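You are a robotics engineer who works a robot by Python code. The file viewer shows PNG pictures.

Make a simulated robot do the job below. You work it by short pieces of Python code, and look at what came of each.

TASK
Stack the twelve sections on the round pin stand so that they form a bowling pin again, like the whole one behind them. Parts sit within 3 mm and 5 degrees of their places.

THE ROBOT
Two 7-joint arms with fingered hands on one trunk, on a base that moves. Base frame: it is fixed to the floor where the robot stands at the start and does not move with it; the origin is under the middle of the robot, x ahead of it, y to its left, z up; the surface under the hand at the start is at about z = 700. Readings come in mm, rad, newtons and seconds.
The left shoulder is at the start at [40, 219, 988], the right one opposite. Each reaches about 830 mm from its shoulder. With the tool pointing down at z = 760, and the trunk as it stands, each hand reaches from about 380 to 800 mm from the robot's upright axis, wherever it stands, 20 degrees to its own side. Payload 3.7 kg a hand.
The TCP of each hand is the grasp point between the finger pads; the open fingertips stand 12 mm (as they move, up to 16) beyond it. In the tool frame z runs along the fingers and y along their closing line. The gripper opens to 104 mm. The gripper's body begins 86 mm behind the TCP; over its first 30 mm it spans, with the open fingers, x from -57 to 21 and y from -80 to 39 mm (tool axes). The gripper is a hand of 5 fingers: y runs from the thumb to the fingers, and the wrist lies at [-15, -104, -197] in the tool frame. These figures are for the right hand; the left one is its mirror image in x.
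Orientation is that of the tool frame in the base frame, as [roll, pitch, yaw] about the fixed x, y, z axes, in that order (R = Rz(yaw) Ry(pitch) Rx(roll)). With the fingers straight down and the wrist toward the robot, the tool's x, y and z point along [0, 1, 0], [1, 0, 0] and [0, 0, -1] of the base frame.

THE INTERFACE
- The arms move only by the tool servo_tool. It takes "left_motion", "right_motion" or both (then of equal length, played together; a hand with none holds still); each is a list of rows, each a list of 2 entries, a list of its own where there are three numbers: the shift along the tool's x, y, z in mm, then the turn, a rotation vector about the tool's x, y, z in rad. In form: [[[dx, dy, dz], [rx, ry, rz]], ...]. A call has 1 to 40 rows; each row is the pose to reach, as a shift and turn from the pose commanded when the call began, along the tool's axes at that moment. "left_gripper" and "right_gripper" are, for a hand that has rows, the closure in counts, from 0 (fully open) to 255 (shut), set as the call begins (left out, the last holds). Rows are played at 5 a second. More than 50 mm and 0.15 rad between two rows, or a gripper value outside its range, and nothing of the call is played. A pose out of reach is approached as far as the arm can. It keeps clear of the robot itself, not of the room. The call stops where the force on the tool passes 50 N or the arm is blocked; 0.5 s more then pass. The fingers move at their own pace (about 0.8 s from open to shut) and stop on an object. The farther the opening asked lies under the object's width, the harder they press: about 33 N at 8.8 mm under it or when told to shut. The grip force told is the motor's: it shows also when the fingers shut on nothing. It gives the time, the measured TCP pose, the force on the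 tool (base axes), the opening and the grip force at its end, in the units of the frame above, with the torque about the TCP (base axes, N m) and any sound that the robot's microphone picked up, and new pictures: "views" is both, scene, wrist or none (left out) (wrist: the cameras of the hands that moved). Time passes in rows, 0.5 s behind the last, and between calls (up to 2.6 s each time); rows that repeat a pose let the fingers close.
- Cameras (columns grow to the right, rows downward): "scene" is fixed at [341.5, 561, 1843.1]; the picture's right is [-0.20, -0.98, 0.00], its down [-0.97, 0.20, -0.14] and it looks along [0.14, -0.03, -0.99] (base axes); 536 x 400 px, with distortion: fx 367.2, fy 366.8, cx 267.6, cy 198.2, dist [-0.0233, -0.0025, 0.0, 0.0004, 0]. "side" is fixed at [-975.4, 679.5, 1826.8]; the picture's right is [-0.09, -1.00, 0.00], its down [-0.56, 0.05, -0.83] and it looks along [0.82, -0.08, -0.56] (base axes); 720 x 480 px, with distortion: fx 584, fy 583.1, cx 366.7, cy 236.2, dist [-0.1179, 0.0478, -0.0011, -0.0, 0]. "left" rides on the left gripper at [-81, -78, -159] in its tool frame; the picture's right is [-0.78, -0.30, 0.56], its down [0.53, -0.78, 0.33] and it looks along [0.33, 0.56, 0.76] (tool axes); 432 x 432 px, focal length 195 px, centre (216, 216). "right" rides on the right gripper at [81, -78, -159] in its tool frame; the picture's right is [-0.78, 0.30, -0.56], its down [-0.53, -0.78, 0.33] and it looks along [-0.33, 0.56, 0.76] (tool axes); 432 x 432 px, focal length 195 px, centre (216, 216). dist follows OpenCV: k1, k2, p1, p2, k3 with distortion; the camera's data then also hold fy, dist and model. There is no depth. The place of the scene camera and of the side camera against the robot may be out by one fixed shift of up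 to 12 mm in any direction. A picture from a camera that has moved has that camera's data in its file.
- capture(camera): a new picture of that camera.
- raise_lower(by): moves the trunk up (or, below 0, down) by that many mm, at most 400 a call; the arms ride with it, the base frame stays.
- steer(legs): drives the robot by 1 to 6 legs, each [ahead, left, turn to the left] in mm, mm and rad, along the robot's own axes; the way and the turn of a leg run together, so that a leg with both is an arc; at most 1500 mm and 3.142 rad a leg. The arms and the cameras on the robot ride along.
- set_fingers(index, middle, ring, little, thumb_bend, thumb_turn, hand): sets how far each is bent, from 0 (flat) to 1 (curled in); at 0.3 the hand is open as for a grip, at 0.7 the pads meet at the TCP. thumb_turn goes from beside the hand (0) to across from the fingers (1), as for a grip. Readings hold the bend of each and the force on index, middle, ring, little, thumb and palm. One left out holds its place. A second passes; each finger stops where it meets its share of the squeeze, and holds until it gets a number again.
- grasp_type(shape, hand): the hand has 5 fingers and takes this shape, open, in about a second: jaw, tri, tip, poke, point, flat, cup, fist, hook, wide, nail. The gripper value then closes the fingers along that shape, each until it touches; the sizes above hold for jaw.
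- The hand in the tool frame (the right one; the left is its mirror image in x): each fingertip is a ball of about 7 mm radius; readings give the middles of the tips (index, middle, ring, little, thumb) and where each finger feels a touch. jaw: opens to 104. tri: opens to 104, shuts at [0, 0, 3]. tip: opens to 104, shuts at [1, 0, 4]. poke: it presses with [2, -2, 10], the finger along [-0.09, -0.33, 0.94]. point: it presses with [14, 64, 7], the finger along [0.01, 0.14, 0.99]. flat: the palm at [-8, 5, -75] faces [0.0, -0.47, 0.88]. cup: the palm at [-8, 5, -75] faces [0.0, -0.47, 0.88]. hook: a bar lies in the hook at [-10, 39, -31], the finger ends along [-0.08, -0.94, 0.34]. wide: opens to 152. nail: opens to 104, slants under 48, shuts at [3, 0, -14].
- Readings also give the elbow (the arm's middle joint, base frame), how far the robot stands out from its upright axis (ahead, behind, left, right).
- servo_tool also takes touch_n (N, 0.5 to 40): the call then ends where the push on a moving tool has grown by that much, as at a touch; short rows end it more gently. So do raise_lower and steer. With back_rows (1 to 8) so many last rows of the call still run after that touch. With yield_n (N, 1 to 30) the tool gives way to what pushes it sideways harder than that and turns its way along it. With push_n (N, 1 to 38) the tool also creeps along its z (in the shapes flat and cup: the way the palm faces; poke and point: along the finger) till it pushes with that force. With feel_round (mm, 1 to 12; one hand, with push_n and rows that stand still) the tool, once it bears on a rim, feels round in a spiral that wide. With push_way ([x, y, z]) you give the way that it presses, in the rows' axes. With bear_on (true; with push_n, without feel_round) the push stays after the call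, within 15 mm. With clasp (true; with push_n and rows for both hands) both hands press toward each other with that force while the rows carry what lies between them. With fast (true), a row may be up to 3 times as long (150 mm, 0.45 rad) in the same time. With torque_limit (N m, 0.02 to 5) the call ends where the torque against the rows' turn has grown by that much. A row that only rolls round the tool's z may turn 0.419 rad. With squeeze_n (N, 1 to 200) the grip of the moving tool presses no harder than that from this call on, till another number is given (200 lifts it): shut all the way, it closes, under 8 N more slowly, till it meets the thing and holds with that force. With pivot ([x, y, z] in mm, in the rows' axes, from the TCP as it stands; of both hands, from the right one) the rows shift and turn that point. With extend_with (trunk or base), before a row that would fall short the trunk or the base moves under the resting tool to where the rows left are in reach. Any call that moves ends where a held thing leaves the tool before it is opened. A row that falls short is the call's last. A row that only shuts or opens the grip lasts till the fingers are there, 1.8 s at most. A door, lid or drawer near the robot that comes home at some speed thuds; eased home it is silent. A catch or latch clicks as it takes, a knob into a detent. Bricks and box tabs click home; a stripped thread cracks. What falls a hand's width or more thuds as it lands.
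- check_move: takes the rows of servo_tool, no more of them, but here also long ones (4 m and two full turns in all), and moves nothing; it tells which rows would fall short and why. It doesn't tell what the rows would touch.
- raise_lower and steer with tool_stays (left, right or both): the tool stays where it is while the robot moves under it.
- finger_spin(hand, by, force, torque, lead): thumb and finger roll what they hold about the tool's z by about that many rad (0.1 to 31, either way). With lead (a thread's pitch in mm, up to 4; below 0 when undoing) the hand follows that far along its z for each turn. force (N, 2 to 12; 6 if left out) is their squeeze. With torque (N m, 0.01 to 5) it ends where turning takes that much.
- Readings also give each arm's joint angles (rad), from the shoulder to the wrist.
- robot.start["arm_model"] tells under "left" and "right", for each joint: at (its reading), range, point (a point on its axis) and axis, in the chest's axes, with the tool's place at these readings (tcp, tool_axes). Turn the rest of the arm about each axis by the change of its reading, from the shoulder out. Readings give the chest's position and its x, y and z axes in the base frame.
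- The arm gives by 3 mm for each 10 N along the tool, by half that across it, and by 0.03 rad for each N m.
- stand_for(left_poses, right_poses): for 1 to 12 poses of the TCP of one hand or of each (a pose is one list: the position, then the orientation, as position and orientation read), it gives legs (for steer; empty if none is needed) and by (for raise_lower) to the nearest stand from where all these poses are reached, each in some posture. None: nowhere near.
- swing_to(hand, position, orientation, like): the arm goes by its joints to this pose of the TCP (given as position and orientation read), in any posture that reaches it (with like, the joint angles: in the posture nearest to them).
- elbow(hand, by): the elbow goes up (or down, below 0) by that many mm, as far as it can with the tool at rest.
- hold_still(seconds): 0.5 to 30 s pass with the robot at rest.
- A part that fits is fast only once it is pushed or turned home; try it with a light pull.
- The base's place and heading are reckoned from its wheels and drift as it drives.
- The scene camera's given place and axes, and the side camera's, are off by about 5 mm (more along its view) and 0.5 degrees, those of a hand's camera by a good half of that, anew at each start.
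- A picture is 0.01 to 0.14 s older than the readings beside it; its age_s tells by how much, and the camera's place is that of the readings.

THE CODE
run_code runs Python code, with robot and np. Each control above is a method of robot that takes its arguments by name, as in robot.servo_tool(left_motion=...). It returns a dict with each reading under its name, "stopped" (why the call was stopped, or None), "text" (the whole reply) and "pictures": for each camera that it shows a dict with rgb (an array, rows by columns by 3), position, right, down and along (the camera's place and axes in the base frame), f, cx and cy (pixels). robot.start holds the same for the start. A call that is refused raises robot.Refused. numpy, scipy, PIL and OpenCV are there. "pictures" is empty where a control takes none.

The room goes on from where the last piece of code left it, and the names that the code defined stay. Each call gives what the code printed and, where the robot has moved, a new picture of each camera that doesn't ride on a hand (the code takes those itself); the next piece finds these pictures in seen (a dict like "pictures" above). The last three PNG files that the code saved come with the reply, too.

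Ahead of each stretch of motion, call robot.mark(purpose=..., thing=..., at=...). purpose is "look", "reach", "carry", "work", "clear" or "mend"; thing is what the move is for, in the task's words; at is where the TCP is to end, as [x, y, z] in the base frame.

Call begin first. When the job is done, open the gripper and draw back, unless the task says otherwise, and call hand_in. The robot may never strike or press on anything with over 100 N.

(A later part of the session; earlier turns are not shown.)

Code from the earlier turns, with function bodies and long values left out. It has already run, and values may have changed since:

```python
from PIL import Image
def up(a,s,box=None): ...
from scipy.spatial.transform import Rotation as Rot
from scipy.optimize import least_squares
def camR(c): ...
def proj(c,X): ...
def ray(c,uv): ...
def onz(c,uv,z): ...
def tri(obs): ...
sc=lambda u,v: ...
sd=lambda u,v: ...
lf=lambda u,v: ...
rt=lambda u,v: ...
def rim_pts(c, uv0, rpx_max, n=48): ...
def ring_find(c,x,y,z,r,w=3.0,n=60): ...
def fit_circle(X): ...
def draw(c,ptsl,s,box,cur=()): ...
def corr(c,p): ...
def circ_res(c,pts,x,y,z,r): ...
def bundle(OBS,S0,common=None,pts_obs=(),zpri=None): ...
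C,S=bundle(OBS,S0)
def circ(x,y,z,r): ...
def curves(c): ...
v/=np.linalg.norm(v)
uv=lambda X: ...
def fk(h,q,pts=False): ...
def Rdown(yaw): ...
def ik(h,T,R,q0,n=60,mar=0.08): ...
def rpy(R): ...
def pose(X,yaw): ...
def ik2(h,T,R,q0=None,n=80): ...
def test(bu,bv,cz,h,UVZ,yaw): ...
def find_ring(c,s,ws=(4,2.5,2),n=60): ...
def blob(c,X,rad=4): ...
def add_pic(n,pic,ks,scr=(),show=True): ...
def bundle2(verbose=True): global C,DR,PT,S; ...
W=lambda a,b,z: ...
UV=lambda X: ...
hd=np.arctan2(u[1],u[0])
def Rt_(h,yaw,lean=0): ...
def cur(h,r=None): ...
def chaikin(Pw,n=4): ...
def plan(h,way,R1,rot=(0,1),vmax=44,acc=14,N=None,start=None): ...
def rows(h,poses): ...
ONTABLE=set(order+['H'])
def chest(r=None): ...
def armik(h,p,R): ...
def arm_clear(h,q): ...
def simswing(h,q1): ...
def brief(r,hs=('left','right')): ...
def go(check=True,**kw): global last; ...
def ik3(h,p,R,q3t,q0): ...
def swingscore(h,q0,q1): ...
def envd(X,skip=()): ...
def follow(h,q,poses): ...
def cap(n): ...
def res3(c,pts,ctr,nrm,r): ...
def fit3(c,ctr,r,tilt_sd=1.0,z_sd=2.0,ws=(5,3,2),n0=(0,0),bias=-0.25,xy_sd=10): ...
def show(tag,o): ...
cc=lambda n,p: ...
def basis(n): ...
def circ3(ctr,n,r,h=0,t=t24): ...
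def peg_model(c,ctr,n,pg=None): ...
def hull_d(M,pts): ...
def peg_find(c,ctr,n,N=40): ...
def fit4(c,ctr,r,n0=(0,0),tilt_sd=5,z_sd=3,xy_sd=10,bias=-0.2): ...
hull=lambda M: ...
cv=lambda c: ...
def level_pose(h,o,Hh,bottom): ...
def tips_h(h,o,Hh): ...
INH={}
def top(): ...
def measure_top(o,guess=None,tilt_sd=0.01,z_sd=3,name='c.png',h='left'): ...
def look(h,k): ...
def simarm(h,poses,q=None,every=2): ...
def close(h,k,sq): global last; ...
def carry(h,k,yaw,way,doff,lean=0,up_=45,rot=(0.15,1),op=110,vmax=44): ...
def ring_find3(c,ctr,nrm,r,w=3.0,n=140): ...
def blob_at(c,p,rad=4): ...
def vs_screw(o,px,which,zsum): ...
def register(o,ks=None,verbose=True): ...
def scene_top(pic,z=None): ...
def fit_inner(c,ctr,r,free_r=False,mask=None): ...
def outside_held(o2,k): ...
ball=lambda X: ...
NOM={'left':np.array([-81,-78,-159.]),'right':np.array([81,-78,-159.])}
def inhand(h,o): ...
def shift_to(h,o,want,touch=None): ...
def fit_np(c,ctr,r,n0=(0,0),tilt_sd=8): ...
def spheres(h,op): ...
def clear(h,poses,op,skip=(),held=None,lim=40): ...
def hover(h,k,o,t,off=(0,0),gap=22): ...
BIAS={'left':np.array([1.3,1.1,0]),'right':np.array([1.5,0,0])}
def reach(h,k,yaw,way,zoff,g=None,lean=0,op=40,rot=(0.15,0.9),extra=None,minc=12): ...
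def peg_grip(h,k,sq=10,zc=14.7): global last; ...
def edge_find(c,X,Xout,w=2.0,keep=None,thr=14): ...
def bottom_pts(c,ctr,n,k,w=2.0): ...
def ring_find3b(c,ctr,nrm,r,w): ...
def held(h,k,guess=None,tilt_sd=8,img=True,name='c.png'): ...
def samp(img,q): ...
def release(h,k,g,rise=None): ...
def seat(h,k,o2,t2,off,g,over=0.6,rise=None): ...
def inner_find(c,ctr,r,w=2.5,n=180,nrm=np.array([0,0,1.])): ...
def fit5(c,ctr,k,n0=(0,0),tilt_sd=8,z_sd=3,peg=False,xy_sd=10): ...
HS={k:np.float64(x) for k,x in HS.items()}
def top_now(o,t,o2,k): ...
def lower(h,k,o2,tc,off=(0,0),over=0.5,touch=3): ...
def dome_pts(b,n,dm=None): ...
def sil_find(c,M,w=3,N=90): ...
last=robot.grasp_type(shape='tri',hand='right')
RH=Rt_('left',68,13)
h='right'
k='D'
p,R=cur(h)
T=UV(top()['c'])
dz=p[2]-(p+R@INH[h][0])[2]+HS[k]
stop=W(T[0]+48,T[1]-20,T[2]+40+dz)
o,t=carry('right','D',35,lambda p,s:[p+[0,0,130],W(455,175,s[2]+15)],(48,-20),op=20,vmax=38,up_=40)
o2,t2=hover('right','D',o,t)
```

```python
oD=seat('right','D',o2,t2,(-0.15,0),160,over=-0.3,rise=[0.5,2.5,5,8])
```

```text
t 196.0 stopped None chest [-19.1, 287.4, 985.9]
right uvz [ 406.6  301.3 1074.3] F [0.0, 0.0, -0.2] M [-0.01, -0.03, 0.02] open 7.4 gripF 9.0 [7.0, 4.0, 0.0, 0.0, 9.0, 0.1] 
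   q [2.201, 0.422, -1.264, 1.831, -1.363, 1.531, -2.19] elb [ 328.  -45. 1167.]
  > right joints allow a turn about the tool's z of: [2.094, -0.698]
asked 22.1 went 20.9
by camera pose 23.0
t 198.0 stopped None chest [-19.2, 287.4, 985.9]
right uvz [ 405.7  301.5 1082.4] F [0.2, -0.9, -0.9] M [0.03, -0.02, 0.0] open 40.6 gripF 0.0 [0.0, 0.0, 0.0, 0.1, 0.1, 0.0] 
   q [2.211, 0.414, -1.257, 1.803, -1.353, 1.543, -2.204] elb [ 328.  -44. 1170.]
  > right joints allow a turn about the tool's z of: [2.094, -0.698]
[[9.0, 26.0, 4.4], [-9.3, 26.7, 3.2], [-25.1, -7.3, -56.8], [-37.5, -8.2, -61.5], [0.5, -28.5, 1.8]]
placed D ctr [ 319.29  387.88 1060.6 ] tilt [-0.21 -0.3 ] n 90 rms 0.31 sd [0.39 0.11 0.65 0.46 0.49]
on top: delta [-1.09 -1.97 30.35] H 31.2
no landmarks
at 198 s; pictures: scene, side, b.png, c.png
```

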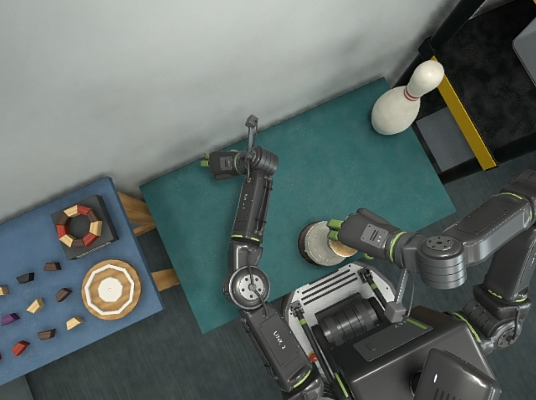

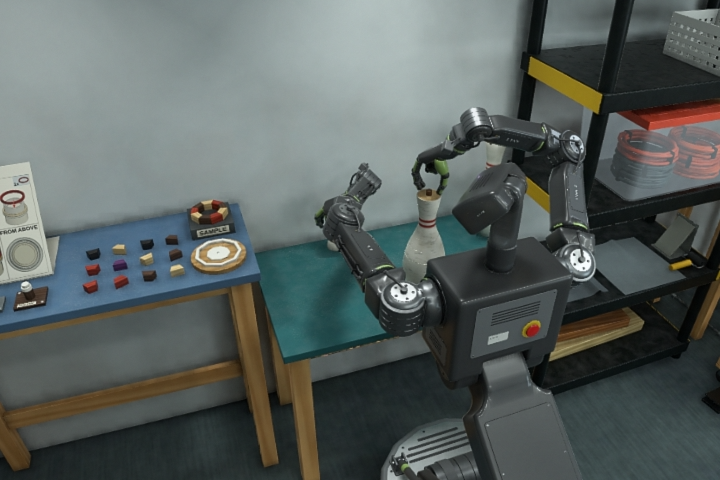

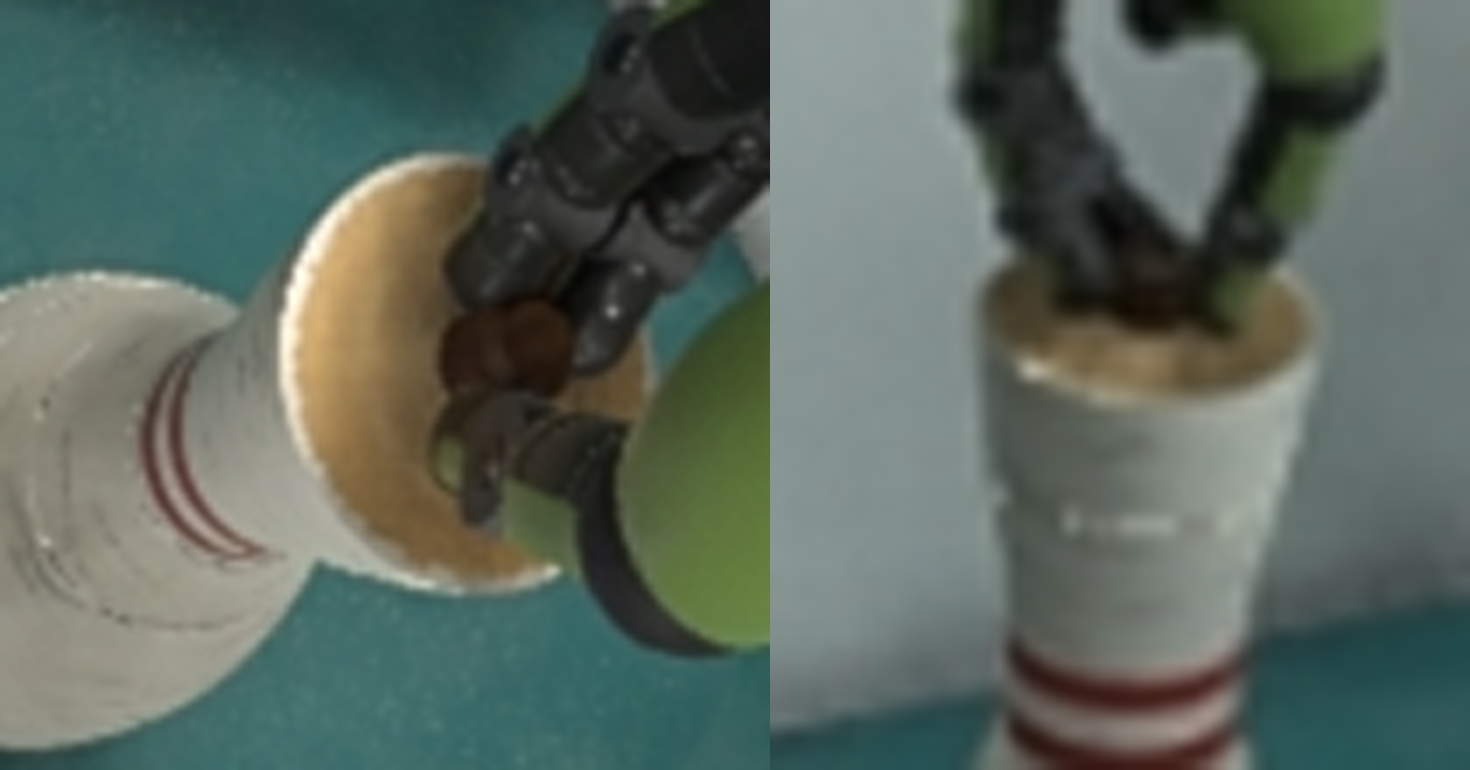

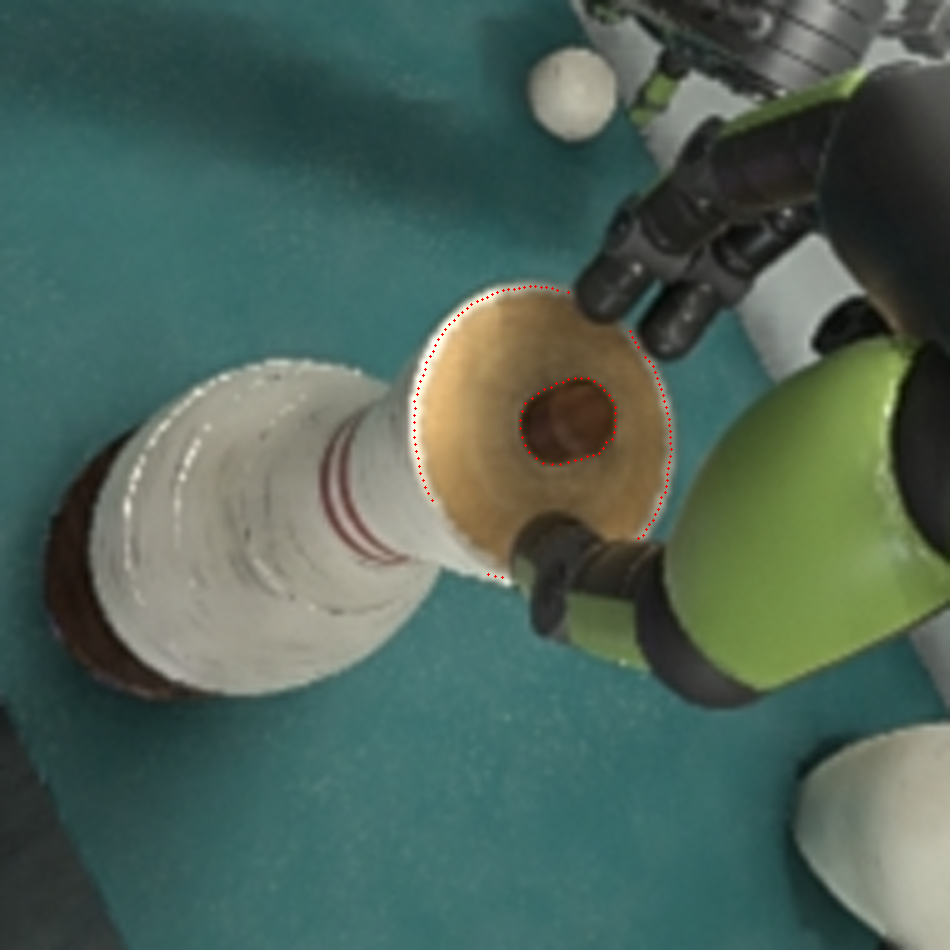

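```python
def fitH(c,b0,n0=(0,0),tilt_sd=0.01,z_sd=0.5,xy_sd=8,ws=(5,3,2),mask=None):
    x0=np.r_[b0,n0]; x=x0.copy(); N_=lambda y:np.r_[np.tan(np.radians(y[3:])),1]/np.linalg.norm(np.r_[np.tan(np.radians(y[3:])),1])
    for w in ws:
        pts=sil_find(c,proj(c,dome_pts(x[:3],N_(x))),w,N=140)
        if mask is not None: pts=pts[mask(pts)]
        f=lambda y:np.r_[(hull_d(proj(c,dome_pts(y[:3],N_(y))),pts)-0.1)/0.25,2*(y[:2]-x0[:2])/xy_sd,2*(y[2]-x0[2])/z_sd,2*(y[3:]-x0[3:])/tilt_sd]
        s=least_squares(f,x,loss='soft_l1'); s=least_squares(f,s.x,loss='cauchy',f_scale=2); x=s.x
    sd_=2*np.sqrt(np.diag(np.linalg.pinv(s.jac.T@s.jac)))
    o=dict(b=x[:3],tilt=x[3:],n=N_(x),pts=pts,rms=0.25*1.5*np.median(abs(s.fun[:len(pts)])),sd=sd_,cam=c)
    print('H base',o['b'],'tilt',o['tilt'],'n',len(pts),'rms',round(o['rms'],2),'sd',sd_)
    return o
pic=cap('left'); c=cc('left',pic); print(S['H'])
oH=fitH(c,np.r_[S['H'][:2]+BIAS['left'][:2],699.])
oH2=fitH(c,oH['b'],z_sd=10)
pc=proj(c,oH['b'])[0].astype(int)
Image.fromarray(draw(c,[oH['pts']],5,(pc[0]-90,pc[1]-100,pc[0]+100,pc[1]+80),[proj(c,circ3(oH['b'],oH['n'],32.2))])).save('b.png')
p,R=cur('left'); print(p,pic['position']-R@NOM['left'],last['left_fingertips'],UV(oH['b']))
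```

```text
[623.9  624.78 744.73  32.19]
H base [624.87 623.71 698.47] tilt [0. 0.] n 140 rms 0.21 sd [0.11 0.19 0.53 0.01 0.01]
H base [624.84 623.79 698.2 ] tilt [0. 0.] n 140 rms 0.22 sd [0.11 0.19 0.53 0.01 0.01]
[615.9 624.2 793.6] [614.75 621.12 794.46] [[-8.6, 49.1, 4.0], [9.0, 49.0, 3.9], [24.4, -6.6, -54.9], [35.8, -8.1, -61.4], [-0.6, -51.1, 2.3]] [760.02 457.69 698.47]
at 198 s; pictures: b.png
```

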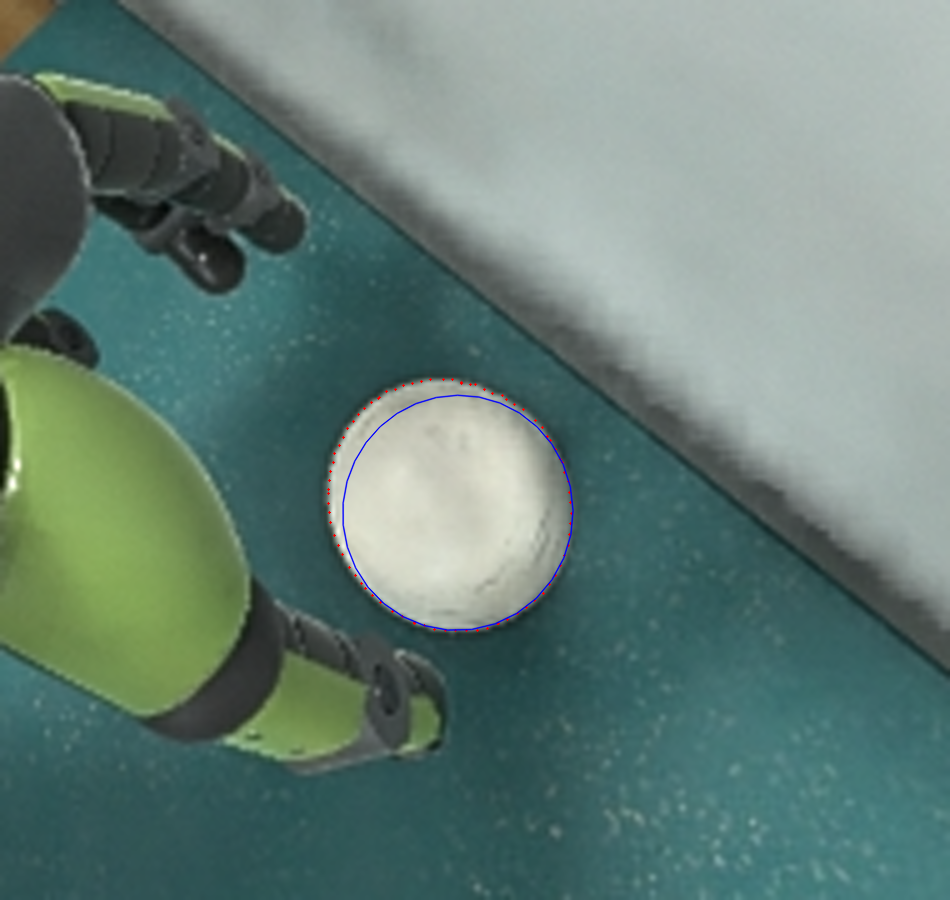

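```python
pL,RL=cur('left'); pcL=pic['position']-RL@NOM['left']
print(np.degrees(Rot.from_matrix(RL@RH.T).as_rotvec()))
GP=np.array([-0.2,-0.5,3.1])
tgH=oH['b']+[0,0,16.0]; tgH[:2]-=(RH@GP)[:2]
dL=tgH-pcL; print('delta',dL, 'tg',tgH)
pR,RR=cur('right')
plR=plan('right',[pR+[0,0,38],W(500,110,pR[2]+25)],RR,vmax=40,acc=12)
plL=plan('left',[pL+dL*[1,1,0.35],pL+dL+[0,0,11]],RH,vmax=20,acc=8,N=len(plR))
print(len(plR),len(plL))
print('R',clear('right',plR[1:],41),simarm('right',plR,every=0)[1])
print('L',clear('left',plL+[(pL+dL,RH)],85,['H']),simarm('left',plL,every=0)[1])
print(np.array([UV(x[0]) for x in plR]).round().tolist())
print(np.array([UV(x[0]) for x in plL]).round().tolist())
print(robot.check_move(left_motion=rows('left',plL+[(pL+dL,RH)]),right_motion=rows('right',plR+plR[-1:]))['text'])
```

```text
[-0.12 -0.22 -0.07]
delta [  9.31   3.21 -79.98] tg [624.05 624.33 714.47]
10 10
R {'stack': (18, 0, 0)} {'shelf': 36}
L {'wall': (10, 6, 5), 'table': (1, 10, 1)} {}
[[406.0, 302.0, 1089.0], [407.0, 299.0, 1104.0], [417.0, 279.0, 1114.0], [432.0, 248.0, 1115.0], [448.0, 216.0, 1114.0], [464.0, 183.0, 1112.0], [479.0, 153.0, 1110.0], [490.0, 130.0, 1109.0], [497.0, 116.0, 1108.0], [500.0, 110.0, 1107.0]]
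[[752.0, 460.0, 792.0], [754.0, 461.0, 788.0], [756.0, 461.0, 781.0], [759.0, 461.0, 771.0], [761.0, 461.0, 760.0], [761.0, 461.0, 748.0], [761.0, 461.0, 738.0], [761.0, 461.0, 731.0], [761.0, 461.0, 727.0], [761.0, 461.0, 725.0]]
every row is in reach
left fingertips at the last pose, as now bent (base frame): [[641.0, 673.0, 714.0], [624.0, 676.0, 710.0], [587.0, 624.0, 763.0], [575.0, 625.0, 768.0], [618.0, 575.0, 712.0]]
right fingertips at the last pose, as now bent (base frame): [[466.0, 249.0, 1102.0], [481.0, 238.0, 1103.0], [471.0, 202.0, 1162.0], [479.0, 193.0, 1168.0], [438.0, 203.0, 1104.0]]
at 198 s; pictures: scene, side
```

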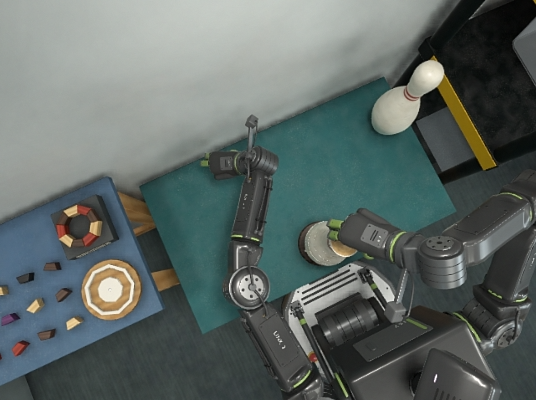

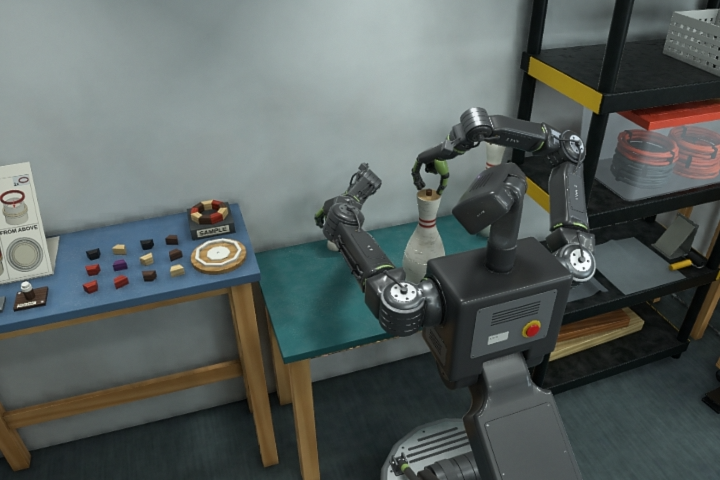

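```python
robot.mark(purpose='reach',thing='section 12 (cap)',at=tgH.round().tolist())
go(left=plL,right=plR,check=False)
def heldH(b0=None,tilt_sd=0.01,z_sd=3,name='c.png'):
    h='left'; pic=cap(h); c=cc(h,pic); p,R=cur(h); p=pic['position']-R@NOM[h]
    if b0 is None: b0=p+R@INHH[0]; n=R@INHH[1]
    else: n=np.array([0,0,1.])
    o=fitH(c,b0,np.degrees(np.arctan(n[:2]/n[2])),tilt_sd=tilt_sd,z_sd=z_sd); o['pic']=pic; o['p']=p; o['R']=R
    INHH[:]=[R.T@(o['b']-p),R.T@o['n']]; print('   in hand',INHH[0],'base-axes offset',o['b']-p)
    pc=proj(c,o['b'])[0].astype(int)
    if name: Image.fromarray(draw(c,[o['pts']],7,(pc[0]-70,pc[1]-70,pc[0]+70,pc[1]+70),[proj(c,circ3(o['b'],o['n'],32.2))])).save(name)
    return o
INHH=[None,None]
oH=heldH(oH['b'],z_sd=2)
scene_top(cap('scene'),z=1062.5)
```

```text
t 201.2 stopped None chest [-18.9, 286.3, 985.6]
left uvz [759.  459.8 726.8] F [0.1, -0.4, 0.2] M [-0.01, 0.02, 0.0] open 84.7 gripF 0.1 [0.0, 0.0, 0.0, 0.0, 0.0, 0.0] 
   q [1.557, 0.099, -1.909, 0.682, 1.127, -1.316, 1.986] elb [408. 517. 976.]
right uvz [ 501.1  110.1 1107. ] F [-1.1, -0.1, 0.8] M [0.05, -0.01, -0.04] open 40.8 gripF 0.0 [0.0, 0.1, 0.0, 0.0, 0.0, 0.0] 
   q [2.108, 0.789, -1.225, 1.576, -1.328, 1.651, -2.803] elb [ 298. -144. 1115.]
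  > left joints allow a turn about the tool's z of: [1.396, -0.175]
  > right joints allow a turn about the tool's z of: [2.269, -0.175]
H base [623.83 624.35 697.95] tilt [0. 0.] n 70 rms 0.25 sd [0.14 0.24 0.46 0.01 0.01]
   in hand [ 5.66 -0.24 27.19] base-axes offset [  0.67  -0.32 -27.77]
scene: top D off axis [-1.26 -0.09] 134 0.14
at 201 s; pictures: scene, side, c.png
```

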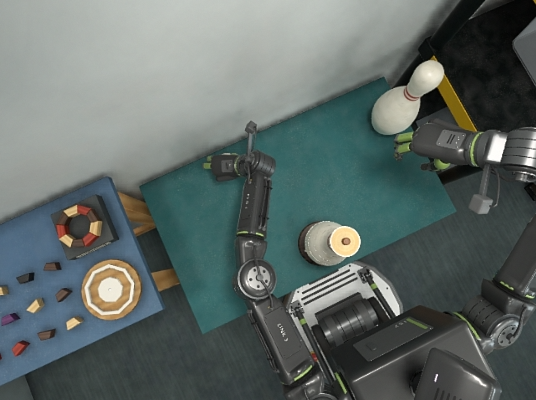

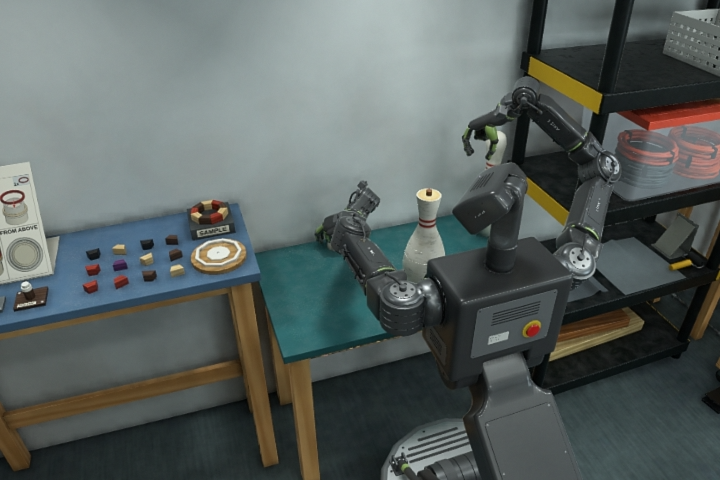

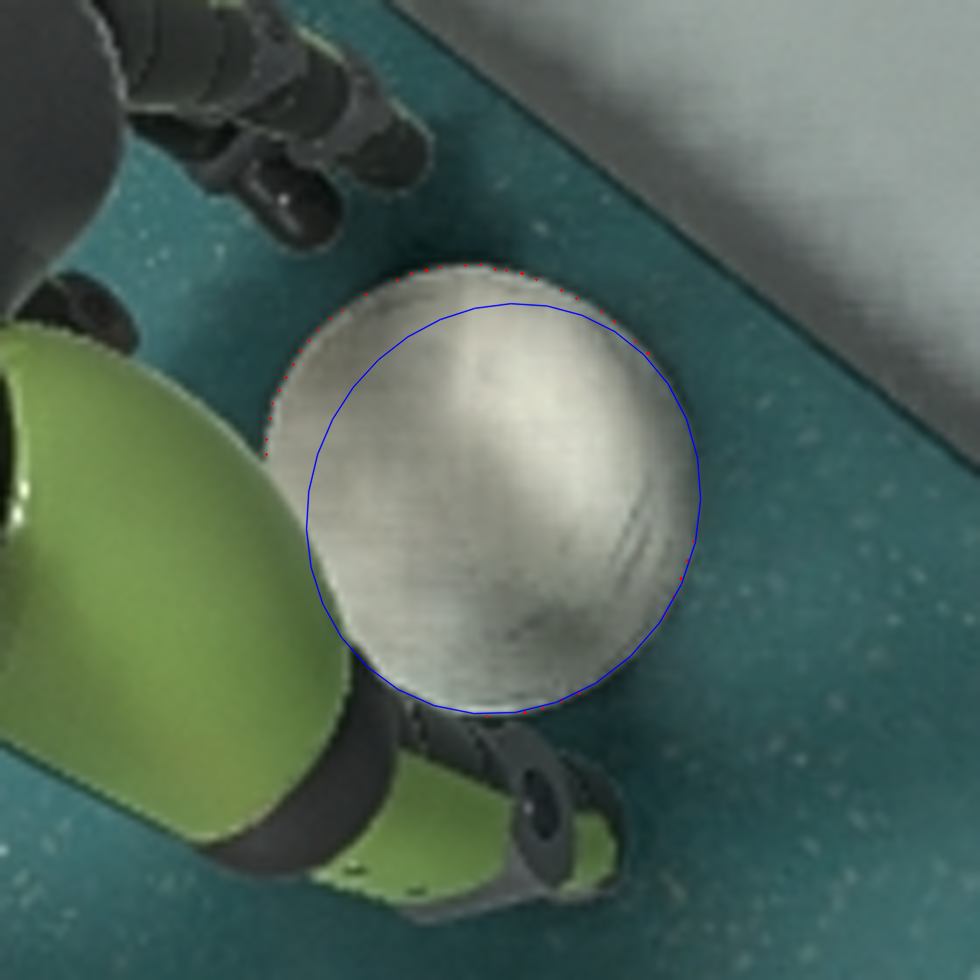

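```python
p,R=cur('left'); d=(oH['b']-oH['p'])+[0,0,16.5]; d[:2]-=(RH@GP)[:2]; print(d)
go(left=[(p+d*a,R) for a in (0.45,0.8,1)],left_gripper=62,check=False,touch_n=3)
print(last['left_fingertips'])
if last['stopped'] is None and max(last['left_finger forces'])<0.8:
    p,R=cur('left'); go(left=[(p,R)]*4,left_gripper=255,squeeze_n=9,check=False)
    if last['left_finger_force']<7.2: last=robot.hold_still(seconds=0.6); brief(last,['left'])
    print(last['left_fingertips'])
    oH=heldH(oH['b'],z_sd=1.5)
```

```text
[ -0.14   0.3  -11.27]
t 202.3 stopped None chest [-18.9, 286.3, 985.6]
left uvz [760.3 461.6 713.8] F [-0.1, -0.1, 1.1] M [0.06, 0.03, 0.02] open 81.1 gripF 0.1 [0.0, 0.9, 0.0, 0.0, 0.0, 0.1] 
   q [1.534, 0.093, -1.909, 0.663, 1.117, -1.3, 1.99] elb [409. 515. 973.]
  > left joints allow a turn about the tool's z of: [1.396, -0.175]
[[-8.9, 45.6, 3.4], [8.9, 47.0, 3.6], [24.4, -6.6, -54.9], [35.8, -8.1, -61.4], [0.1, -46.4, 3.2]]
at 202 s; pictures: scene, side
```

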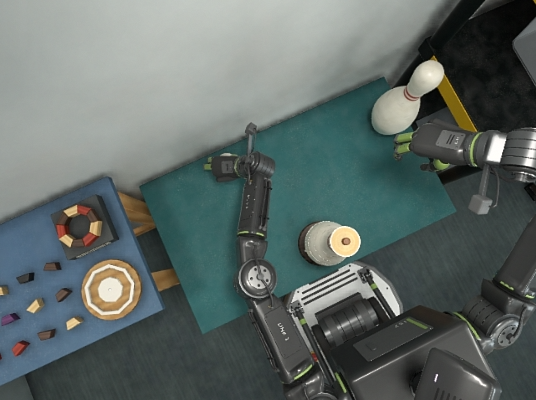

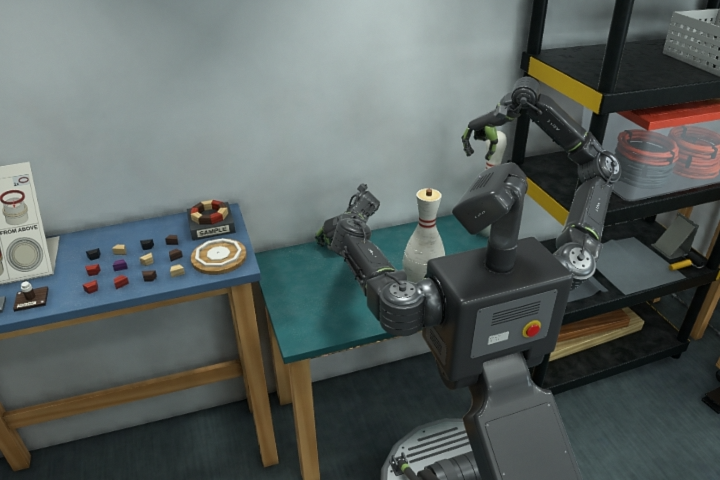

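```python
print(last['left_touch'] if 'left_touch' in last else [k for k in last.keys() if k.startswith('left')])
p,R=cur('left'); go(left=[(p+[0,0,1.3],R)]*4,left_gripper=255,squeeze_n=9,check=False)
if last['left_finger_force']<7.2: last=robot.hold_still(seconds=0.6); brief(last,['left'])
print(last['left_fingertips'])
oH=heldH(oH['b'],z_sd=1.5)
```

```text
[None, [13.2, 47.1, 11.9], None, None, None]
t 203.5 stopped None chest [-18.9, 286.4, 985.6]
left uvz [760.6 459.6 718.2] F [-0.8, -0.2, 0.3] M [-0.01, 0.0, 0.01] open 59.4 gripF 0.0 [0.5, 0.9, 0.0, 0.0, 1.2, 0.1] 
   q [1.538, 0.093, -1.908, 0.665, 1.117, -1.302, 1.988] elb [407. 519. 973.]
  > left joints allow a turn about the tool's z of: [1.396, -0.175]
t 204.1 stopped None chest [-18.8, 286.3, 985.6]
left uvz [760.6 459.3 718. ] F [-1.4, 0.6, -0.5] M [-0.03, 0.01, 0.01] open 55.4 gripF 8.4 [3.2, 4.0, 0.1, 0.1, 7.3, 0.1] 
   q [1.538, 0.093, -1.908, 0.665, 1.117, -1.302, 1.988] elb [407. 519. 973.]
[[-7.6, 33.3, 4.0], [8.8, 32.7, 3.8], [24.2, -7.0, -58.4], [36.2, -7.6, -65.0], [-0.2, -37.7, 3.4]]
H base [624.86 622.66 697.57] tilt [ 0. -0.] n 42 rms 0.21 sd [0.12 0.33 0.59 0.01 0.01]
   in hand [ 3.28 -2.21 17.98] base-axes offset [  0.6   -2.31 -18.25]
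at 204 s; pictures: scene, side, c.png
```

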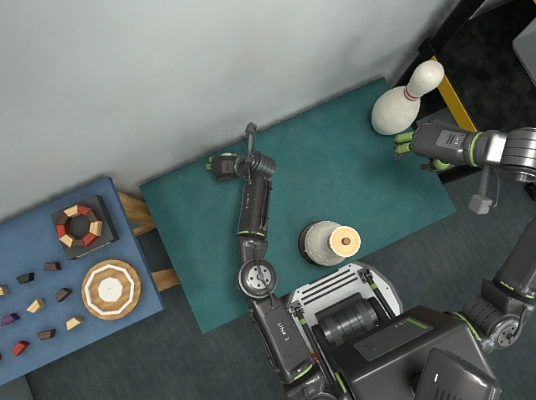

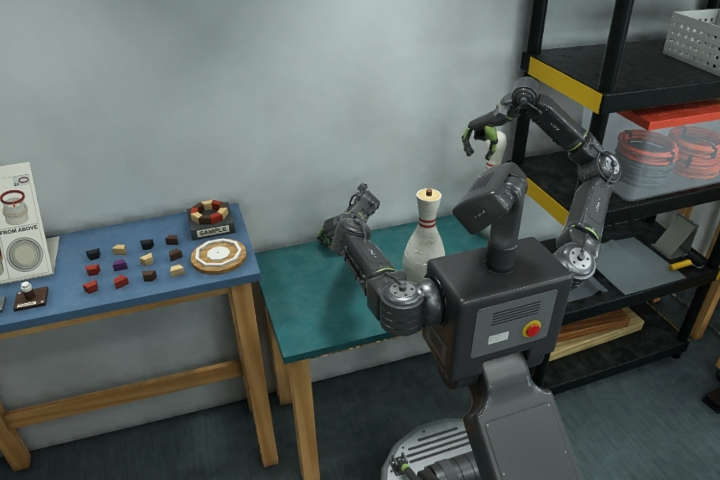

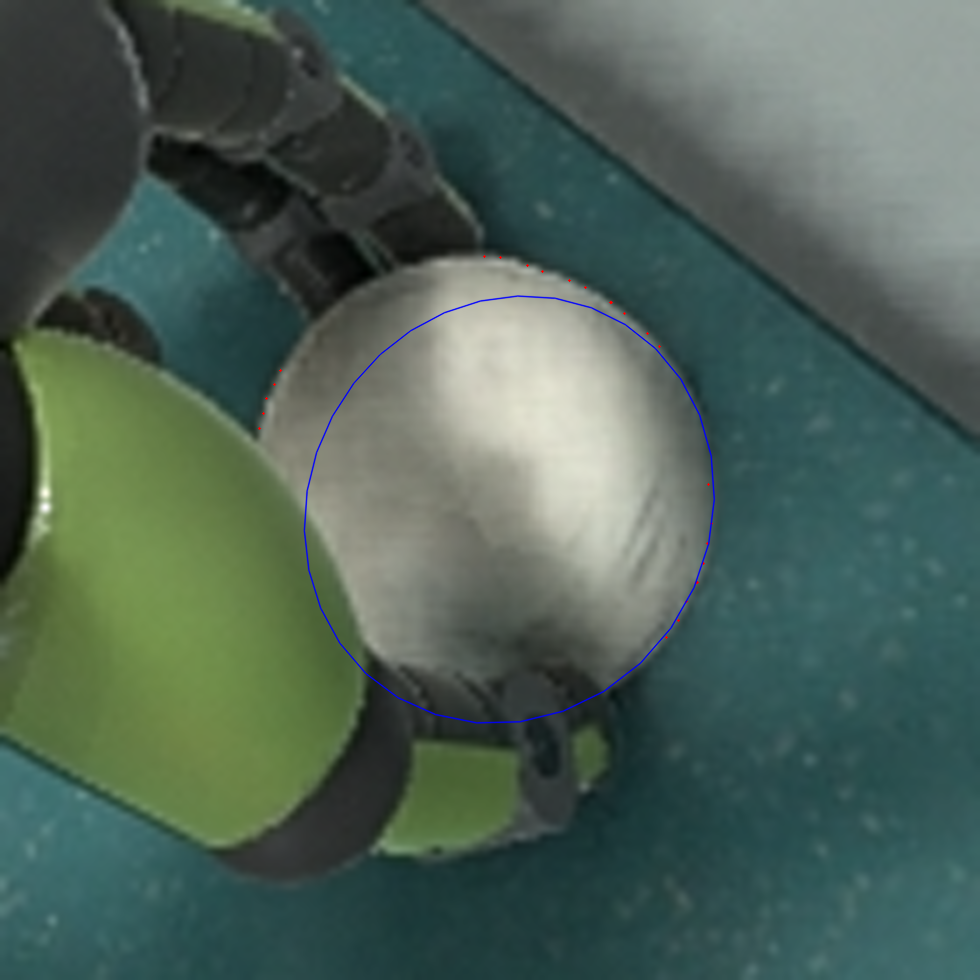

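```python
print(last['left_touch'])
T=UV(top()['c']); print(T)
p,R=cur('left'); u=UV(p)
robot.mark(purpose='carry',thing='section 12 (cap)',at=[319,390,1080])
go(left=plan('left',[p+[0,0,12],W(u[0]-7,u[1],u[2]+26)],R,vmax=14,acc=6),check=False)
print(last['left_fingertips'],last['left_touch'])
oH=heldH(tilt_sd=4,z_sd=3)
```

```text
[[-7.9, 28.2, 4.9], [7.8, 27.9, 5.1], None, None, [-1.3, -33.9, 4.6]]
[ 406.95  301.69 1060.6 ]
Traceback (most recent call last):
  File "code94", line 5, in <module>
    go(left=plan('left',[p+[0,0,12],W(u[0]-7,u[1],u[2]+26)],R,vmax=14,acc=6),check=False)
    ~~^^^^^^^^^^^^^^^^^^^^^^^^^^^^^^^^^^^^^^^^^^^^^^^^^^^^^^^^^^^^^^^^^^^^^^^^^^^^^^^^^^^
  File "code15", line 18, in go
    last=robot.servo_tool(**a,**kw); brief(last,hs); return last
Refused: Expecting ',' delimiter: line 1 column 200001 (char 200000)
at 204 s; pictures: none, as the robot has not moved
```

```python
u=np.array([v[1],-v[0],0.]); print(u,[np.cos(hd),np.sin(hd)])
p,R=cur('left'); q_=UV(p); print(q_, W(*q_)-p)
assert np.abs(W(*q_)-p).max()<1e-3 and abs(q_[0]-760.6)<1
pl=plan('left',[p+[0,0,12],W(q_[0]-7,q_[1],q_[2]+26)],R,vmax=14,acc=6); print(np.array([UV(x[0]) for x in pl]).round(1))
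assert len(pl)<8
robot.mark(purpose='carry',thing='section 12 (cap)',at=[319,390,1080])
go(left=pl,check=False)
print(last['left_fingertips'],last['left_touch'])
oH=heldH(tilt_sd=4,z_sd=3)
```

```text
[0.97 0.24 0.  ] [np.float64(0.9710431029345722), np.float64(0.2389043579409926)]
[760.65 459.28 718.  ] [0. 0. 0.]
[[760.6 459.3 720.6]
 [760.4 459.3 727. ]
 [757.6 459.3 735.9]
 [754.8 459.3 741.7]
 [753.6 459.3 744. ]]
t 205.4 stopped None chest [-19.0, 286.6, 988.1]
left uvz [752.6 461.3 742.1] F [-0.2, -0.1, 0.5] M [-0.02, -0.03, -0.01] open 54.5 gripF 8.7 [3.5, 4.6, 0.0, 0.1, 8.0, 0.0] 
   q [1.606, 0.133, -1.932, 0.768, 1.157, -1.351, 2.012] elb [409. 528. 993.]
  > left joints allow a turn about the tool's z of: [1.396, -0.175]
[[-8.4, 31.7, 3.9], [9.5, 32.1, 3.4], [24.5, -5.3, -66.1], [37.0, -6.2, -71.1], [0.0, -38.8, 2.3]] [[-8.3, 27.6, 5.1], [7.6, 27.3, 4.8], None, None, [-1.2, -33.2, 4.3]]
H base [617.73 621.21 724.62] tilt [-0.07 -0.43] n 66 rms 0.14 sd [0.2  0.38 0.72 1.53 3.01]
   in hand [ 2.26 -2.89 18.11] base-axes offset [  1.35  -3.05 -18.17]
at 205 s; pictures: scene, side, c.png
```

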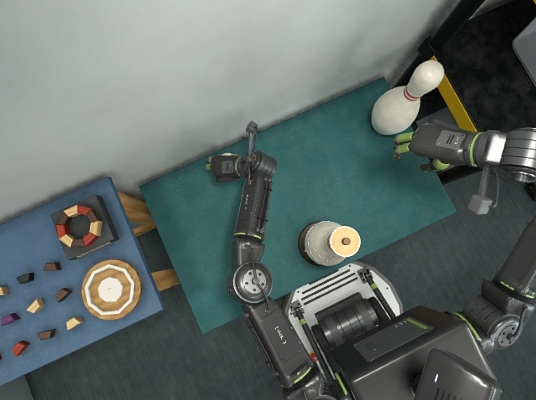

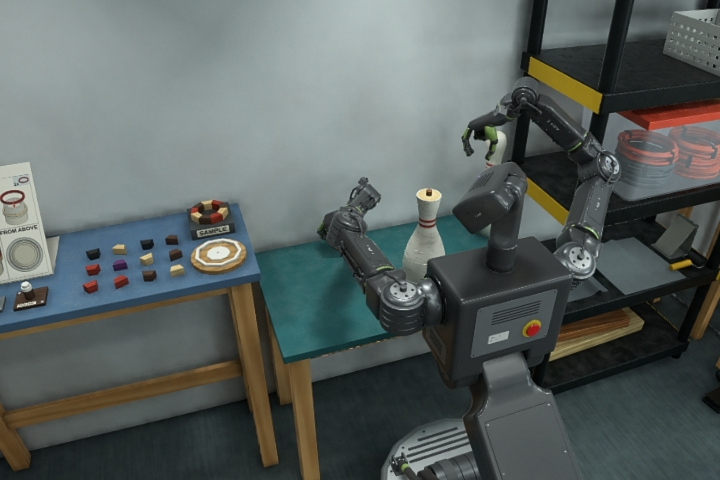

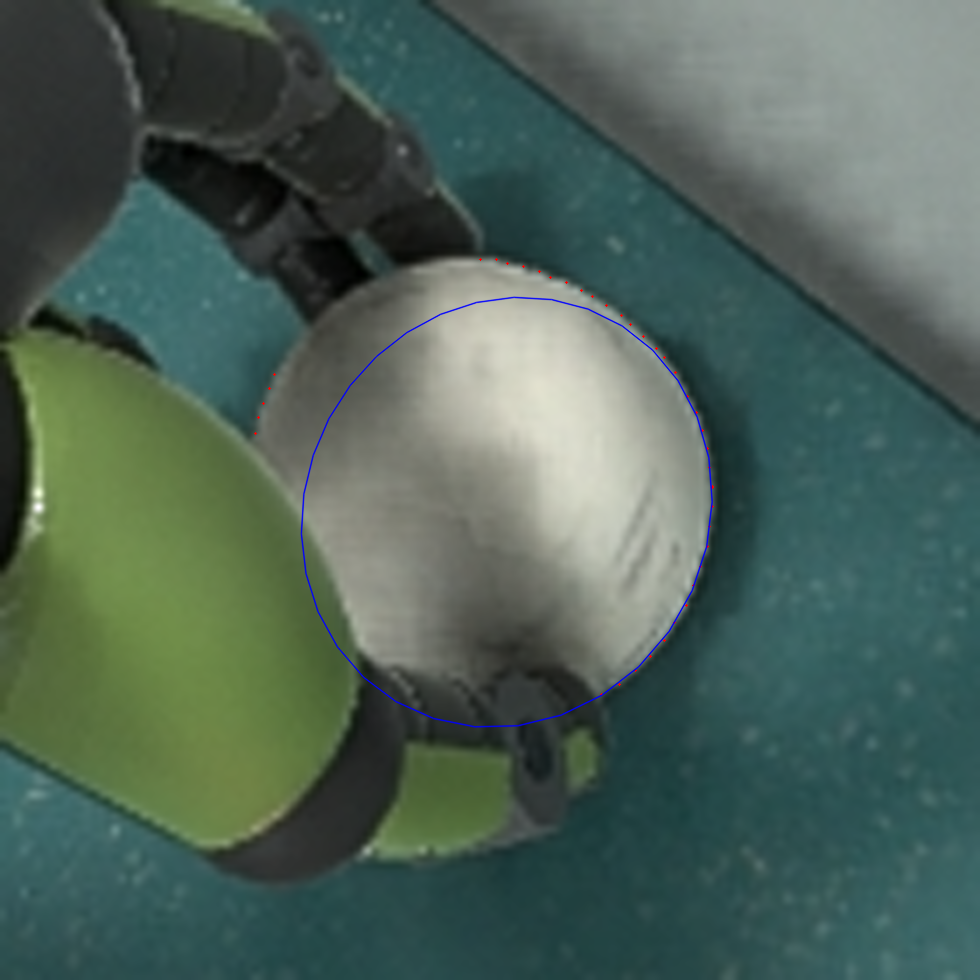

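```python
oH_lift=oH
h='left'; p,R=cur(h); T=UV(top()['c']); ONTABLE.discard('H'); HELD_DZ=19
dzH=-(R@INHH[0])[2]; print(dzH)
cands={}
for yaw in (-55,-40,-25):
    Rr=Rt_(h,yaw,13); stop=W(T[0]+48,T[1]+22,T[2]+40+dzH)
    pl=plan(h,[W(725,465,850),W(560,410,stop[2]+12),stop],Rr,rot=(0.08,0.97),vmax=34,acc=9)
    fin=[(top()['c']+[0,0,dzH+d_],Rr) for d_ in (21,0,60)]
    q,ab=simarm(h,pl+fin[:2],every=0)
    print(yaw,len(pl),clear(h,pl[1:],56,held=33),ab,q)
    print(robot.check_move(left_motion=rows(h,pl+fin))['text'][:400]); cands[yaw]=pl
    # where the stack top appears in the left camera at the stop
    cp=stop+Rr@NOM['left']; print('cam uv',UV(cp))
print([ (j['range']) for j in robot.start['arm_model']['left']['joints']] if 'joints' in robot.start['arm_model']['left'] else robot.start['arm_model']['left'])
```

```text
18.16938611408603
-55 27 {'wall': (24, 0, 17), 'stack': (22, 25, 'held')} {} [ 2.11  0.62 -1.29  1.76  2.11 -1.34  0.45]
every row is in reach
left fingertips at the last pose, as now bent (base frame): [[335.0, 360.0, 1137.0], [347.0, 373.0, 1133.0], [339.0, 421.0, 1197.0], [347.0, 431.0, 1199.0], [288.0, 413.0, 1135.0]]
cam uv [ 374.85  362.83 1291.91]
-40 26 {'wall': (24, 0, 17), 'stack': (22, 24, 'held')} {} [ 2.18  0.64 -1.33  1.85  1.99 -1.33  0.77]
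every row is in reach
left fingertips at the last pose, as now bent (base frame): [[342.0, 365.0, 1137.0], [350.0, 381.0, 1133.0], [330.0, 426.0, 1197.0], [335.0, 438.0, 1199.0], [282.0, 405.0, 1135.0]]
cam uv [ 367.45  340.77 1291.91]
-25 24 {'wall': (24, 0, 17), 'stack': (22, 22, 'held')} {} [ 2.26  0.62 -1.36  1.91  1.88 -1.38  1.09]
every row is in reach
left fingertips at the last pose, as now bent (base frame): [[347.0, 372.0, 1137.0], [351.0, 390.0, 1133.0], [320.0, 428.0, 1197.0], [322.0, 440.0, 1199.0], [279.0, 395.0, 1135.0]]
cam uv [ 366.01  317.54 1291.91]
{'at': [0.10943, 1.57272, 0.82467, 1.84499, 1.6523, -1.84761, 0.28554], 'range': [[-1.15192, 2.96706], [-0.40143, 2.56563], [-2.56563, 2.56563], [0.03491, 2.51327], [-2.86234, 2.86234], [-2.00713, 2.00713], [-3.00197, 3.00197]], 'point': [[39.5, 148.5, 0.9], [39.5, 217.0, 1.1], [39.5, 312.1, 1.5], [51.4, 534.1, 18.5], [108.2, 527.7, 95.3], [222.1, 473.2, 249.3], [255.2, 473.3, 205.4]], 'axis': [[0.0, -1.0, -0.0022], [0.994, -0.0002, 0.1096], [0.0002, -1.0, -0.0041], [0.8043, 0.0026, -0.5942], [-0.5721, 0.2737, -0.7732], [-0.2257, -0.9588, -0.1725], [-0.6022, -0.0019, 0.7984]], 'slides': [False, False, False, False, False, False, False], 'tcp': [326.6, 458.7, 52.0], 'tool_axes': [[0.0009, 1.0, 0.003], [1.0, -0.0009, 0.0005], [0.0005, 0.003, -1.0]]}
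at 205 s; pictures: scene, side
```

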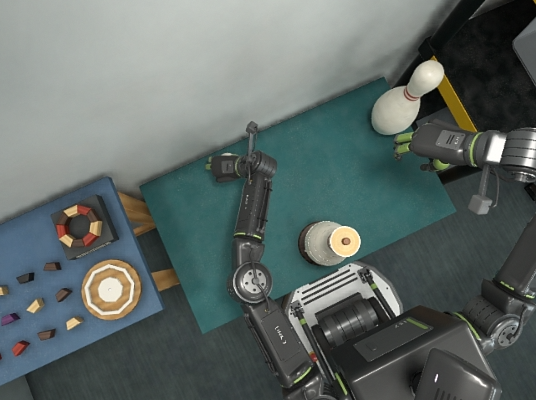

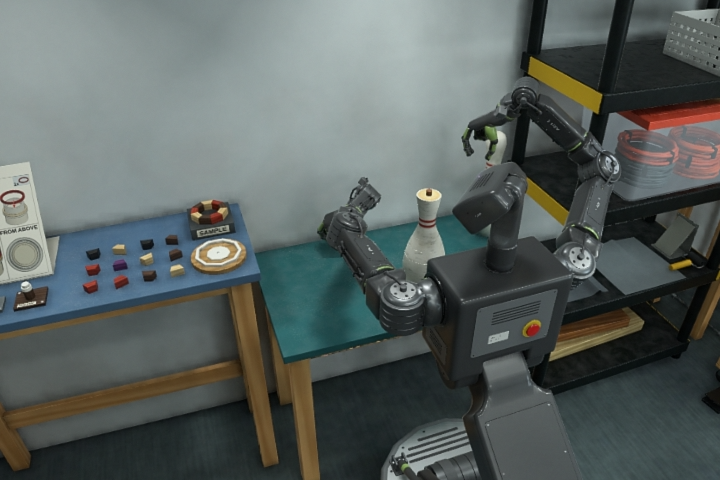

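```python
c=oH['cam']; p0,R0=oH['p'],oH['R']; curves=[]
opts=[(-55,(48,22)),(-25,(54,-2)),(-10,(52,-16))]
for yaw,do in opts:
    Rr=Rt_('left',yaw,13); stop=W(T[0]+do[0],T[1]+do[1],T[2]+40+dzH)
    ring=circ3(top()['c'],np.array([0,0,1.]),32.8); curves.append(proj(c,p0+((ring-stop)@Rr)@R0.T))
    pl=plan('left',[W(725,465,850),W(570,410,stop[2]+12),stop],Rr,rot=(0.08,0.97),vmax=34,acc=9)
    fin=[(top()['c']+[0,0,dzH+d_],Rr) for d_ in (21,0,60)]
    q,ab=simarm('left',pl+fin[:2],every=0)
    print(yaw,len(pl),clear('left',pl[1:],56,held=33),ab,q,robot.check_move(left_motion=rows('left',pl+fin))['text'][:120])
stop=W(T[0],T[1],T[2]+22+dzH); ring=circ3(top()['c'],np.array([0,0,1.]),30); curves.append(proj(c,p0+((ring-stop)@Rr)@R0.T))
Image.fromarray(draw(c,[oH['pts']],3,(100,100,432,432),curves)).save('b.png')
```

```text
-55 27 {'wall': (24, 0, 17), 'stack': (22, 25, 'held')} {} [ 2.1   0.62 -1.28  1.76  2.1  -1.34  0.46] every row is in reach
left fingertips at the last pose, as now bent (base frame): [[335.0, 360.0, 1137.0], [347.0, 373.0
-25 25 {'wall': (24, 0, 17), 'stack': (23, 23, 'held')} {} [ 2.25  0.62 -1.35  1.91  1.88 -1.38  1.09] every row is in reach
left fingertips at the last pose, as now bent (base frame): [[347.0, 372.0, 1137.0], [351.0, 390.0
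-10 24 {'wall': (24, 0, 17), 'stack': (23, 22, 'held')} {} [ 2.31  0.57 -1.38  1.95  1.8  -1.48  1.4 ] every row is in reach
left fingertips at the last pose, as now bent (base frame): [[350.0, 381.0, 1137.0], [349.0, 398.0
at 205 s; pictures: scene, side, b.png
```

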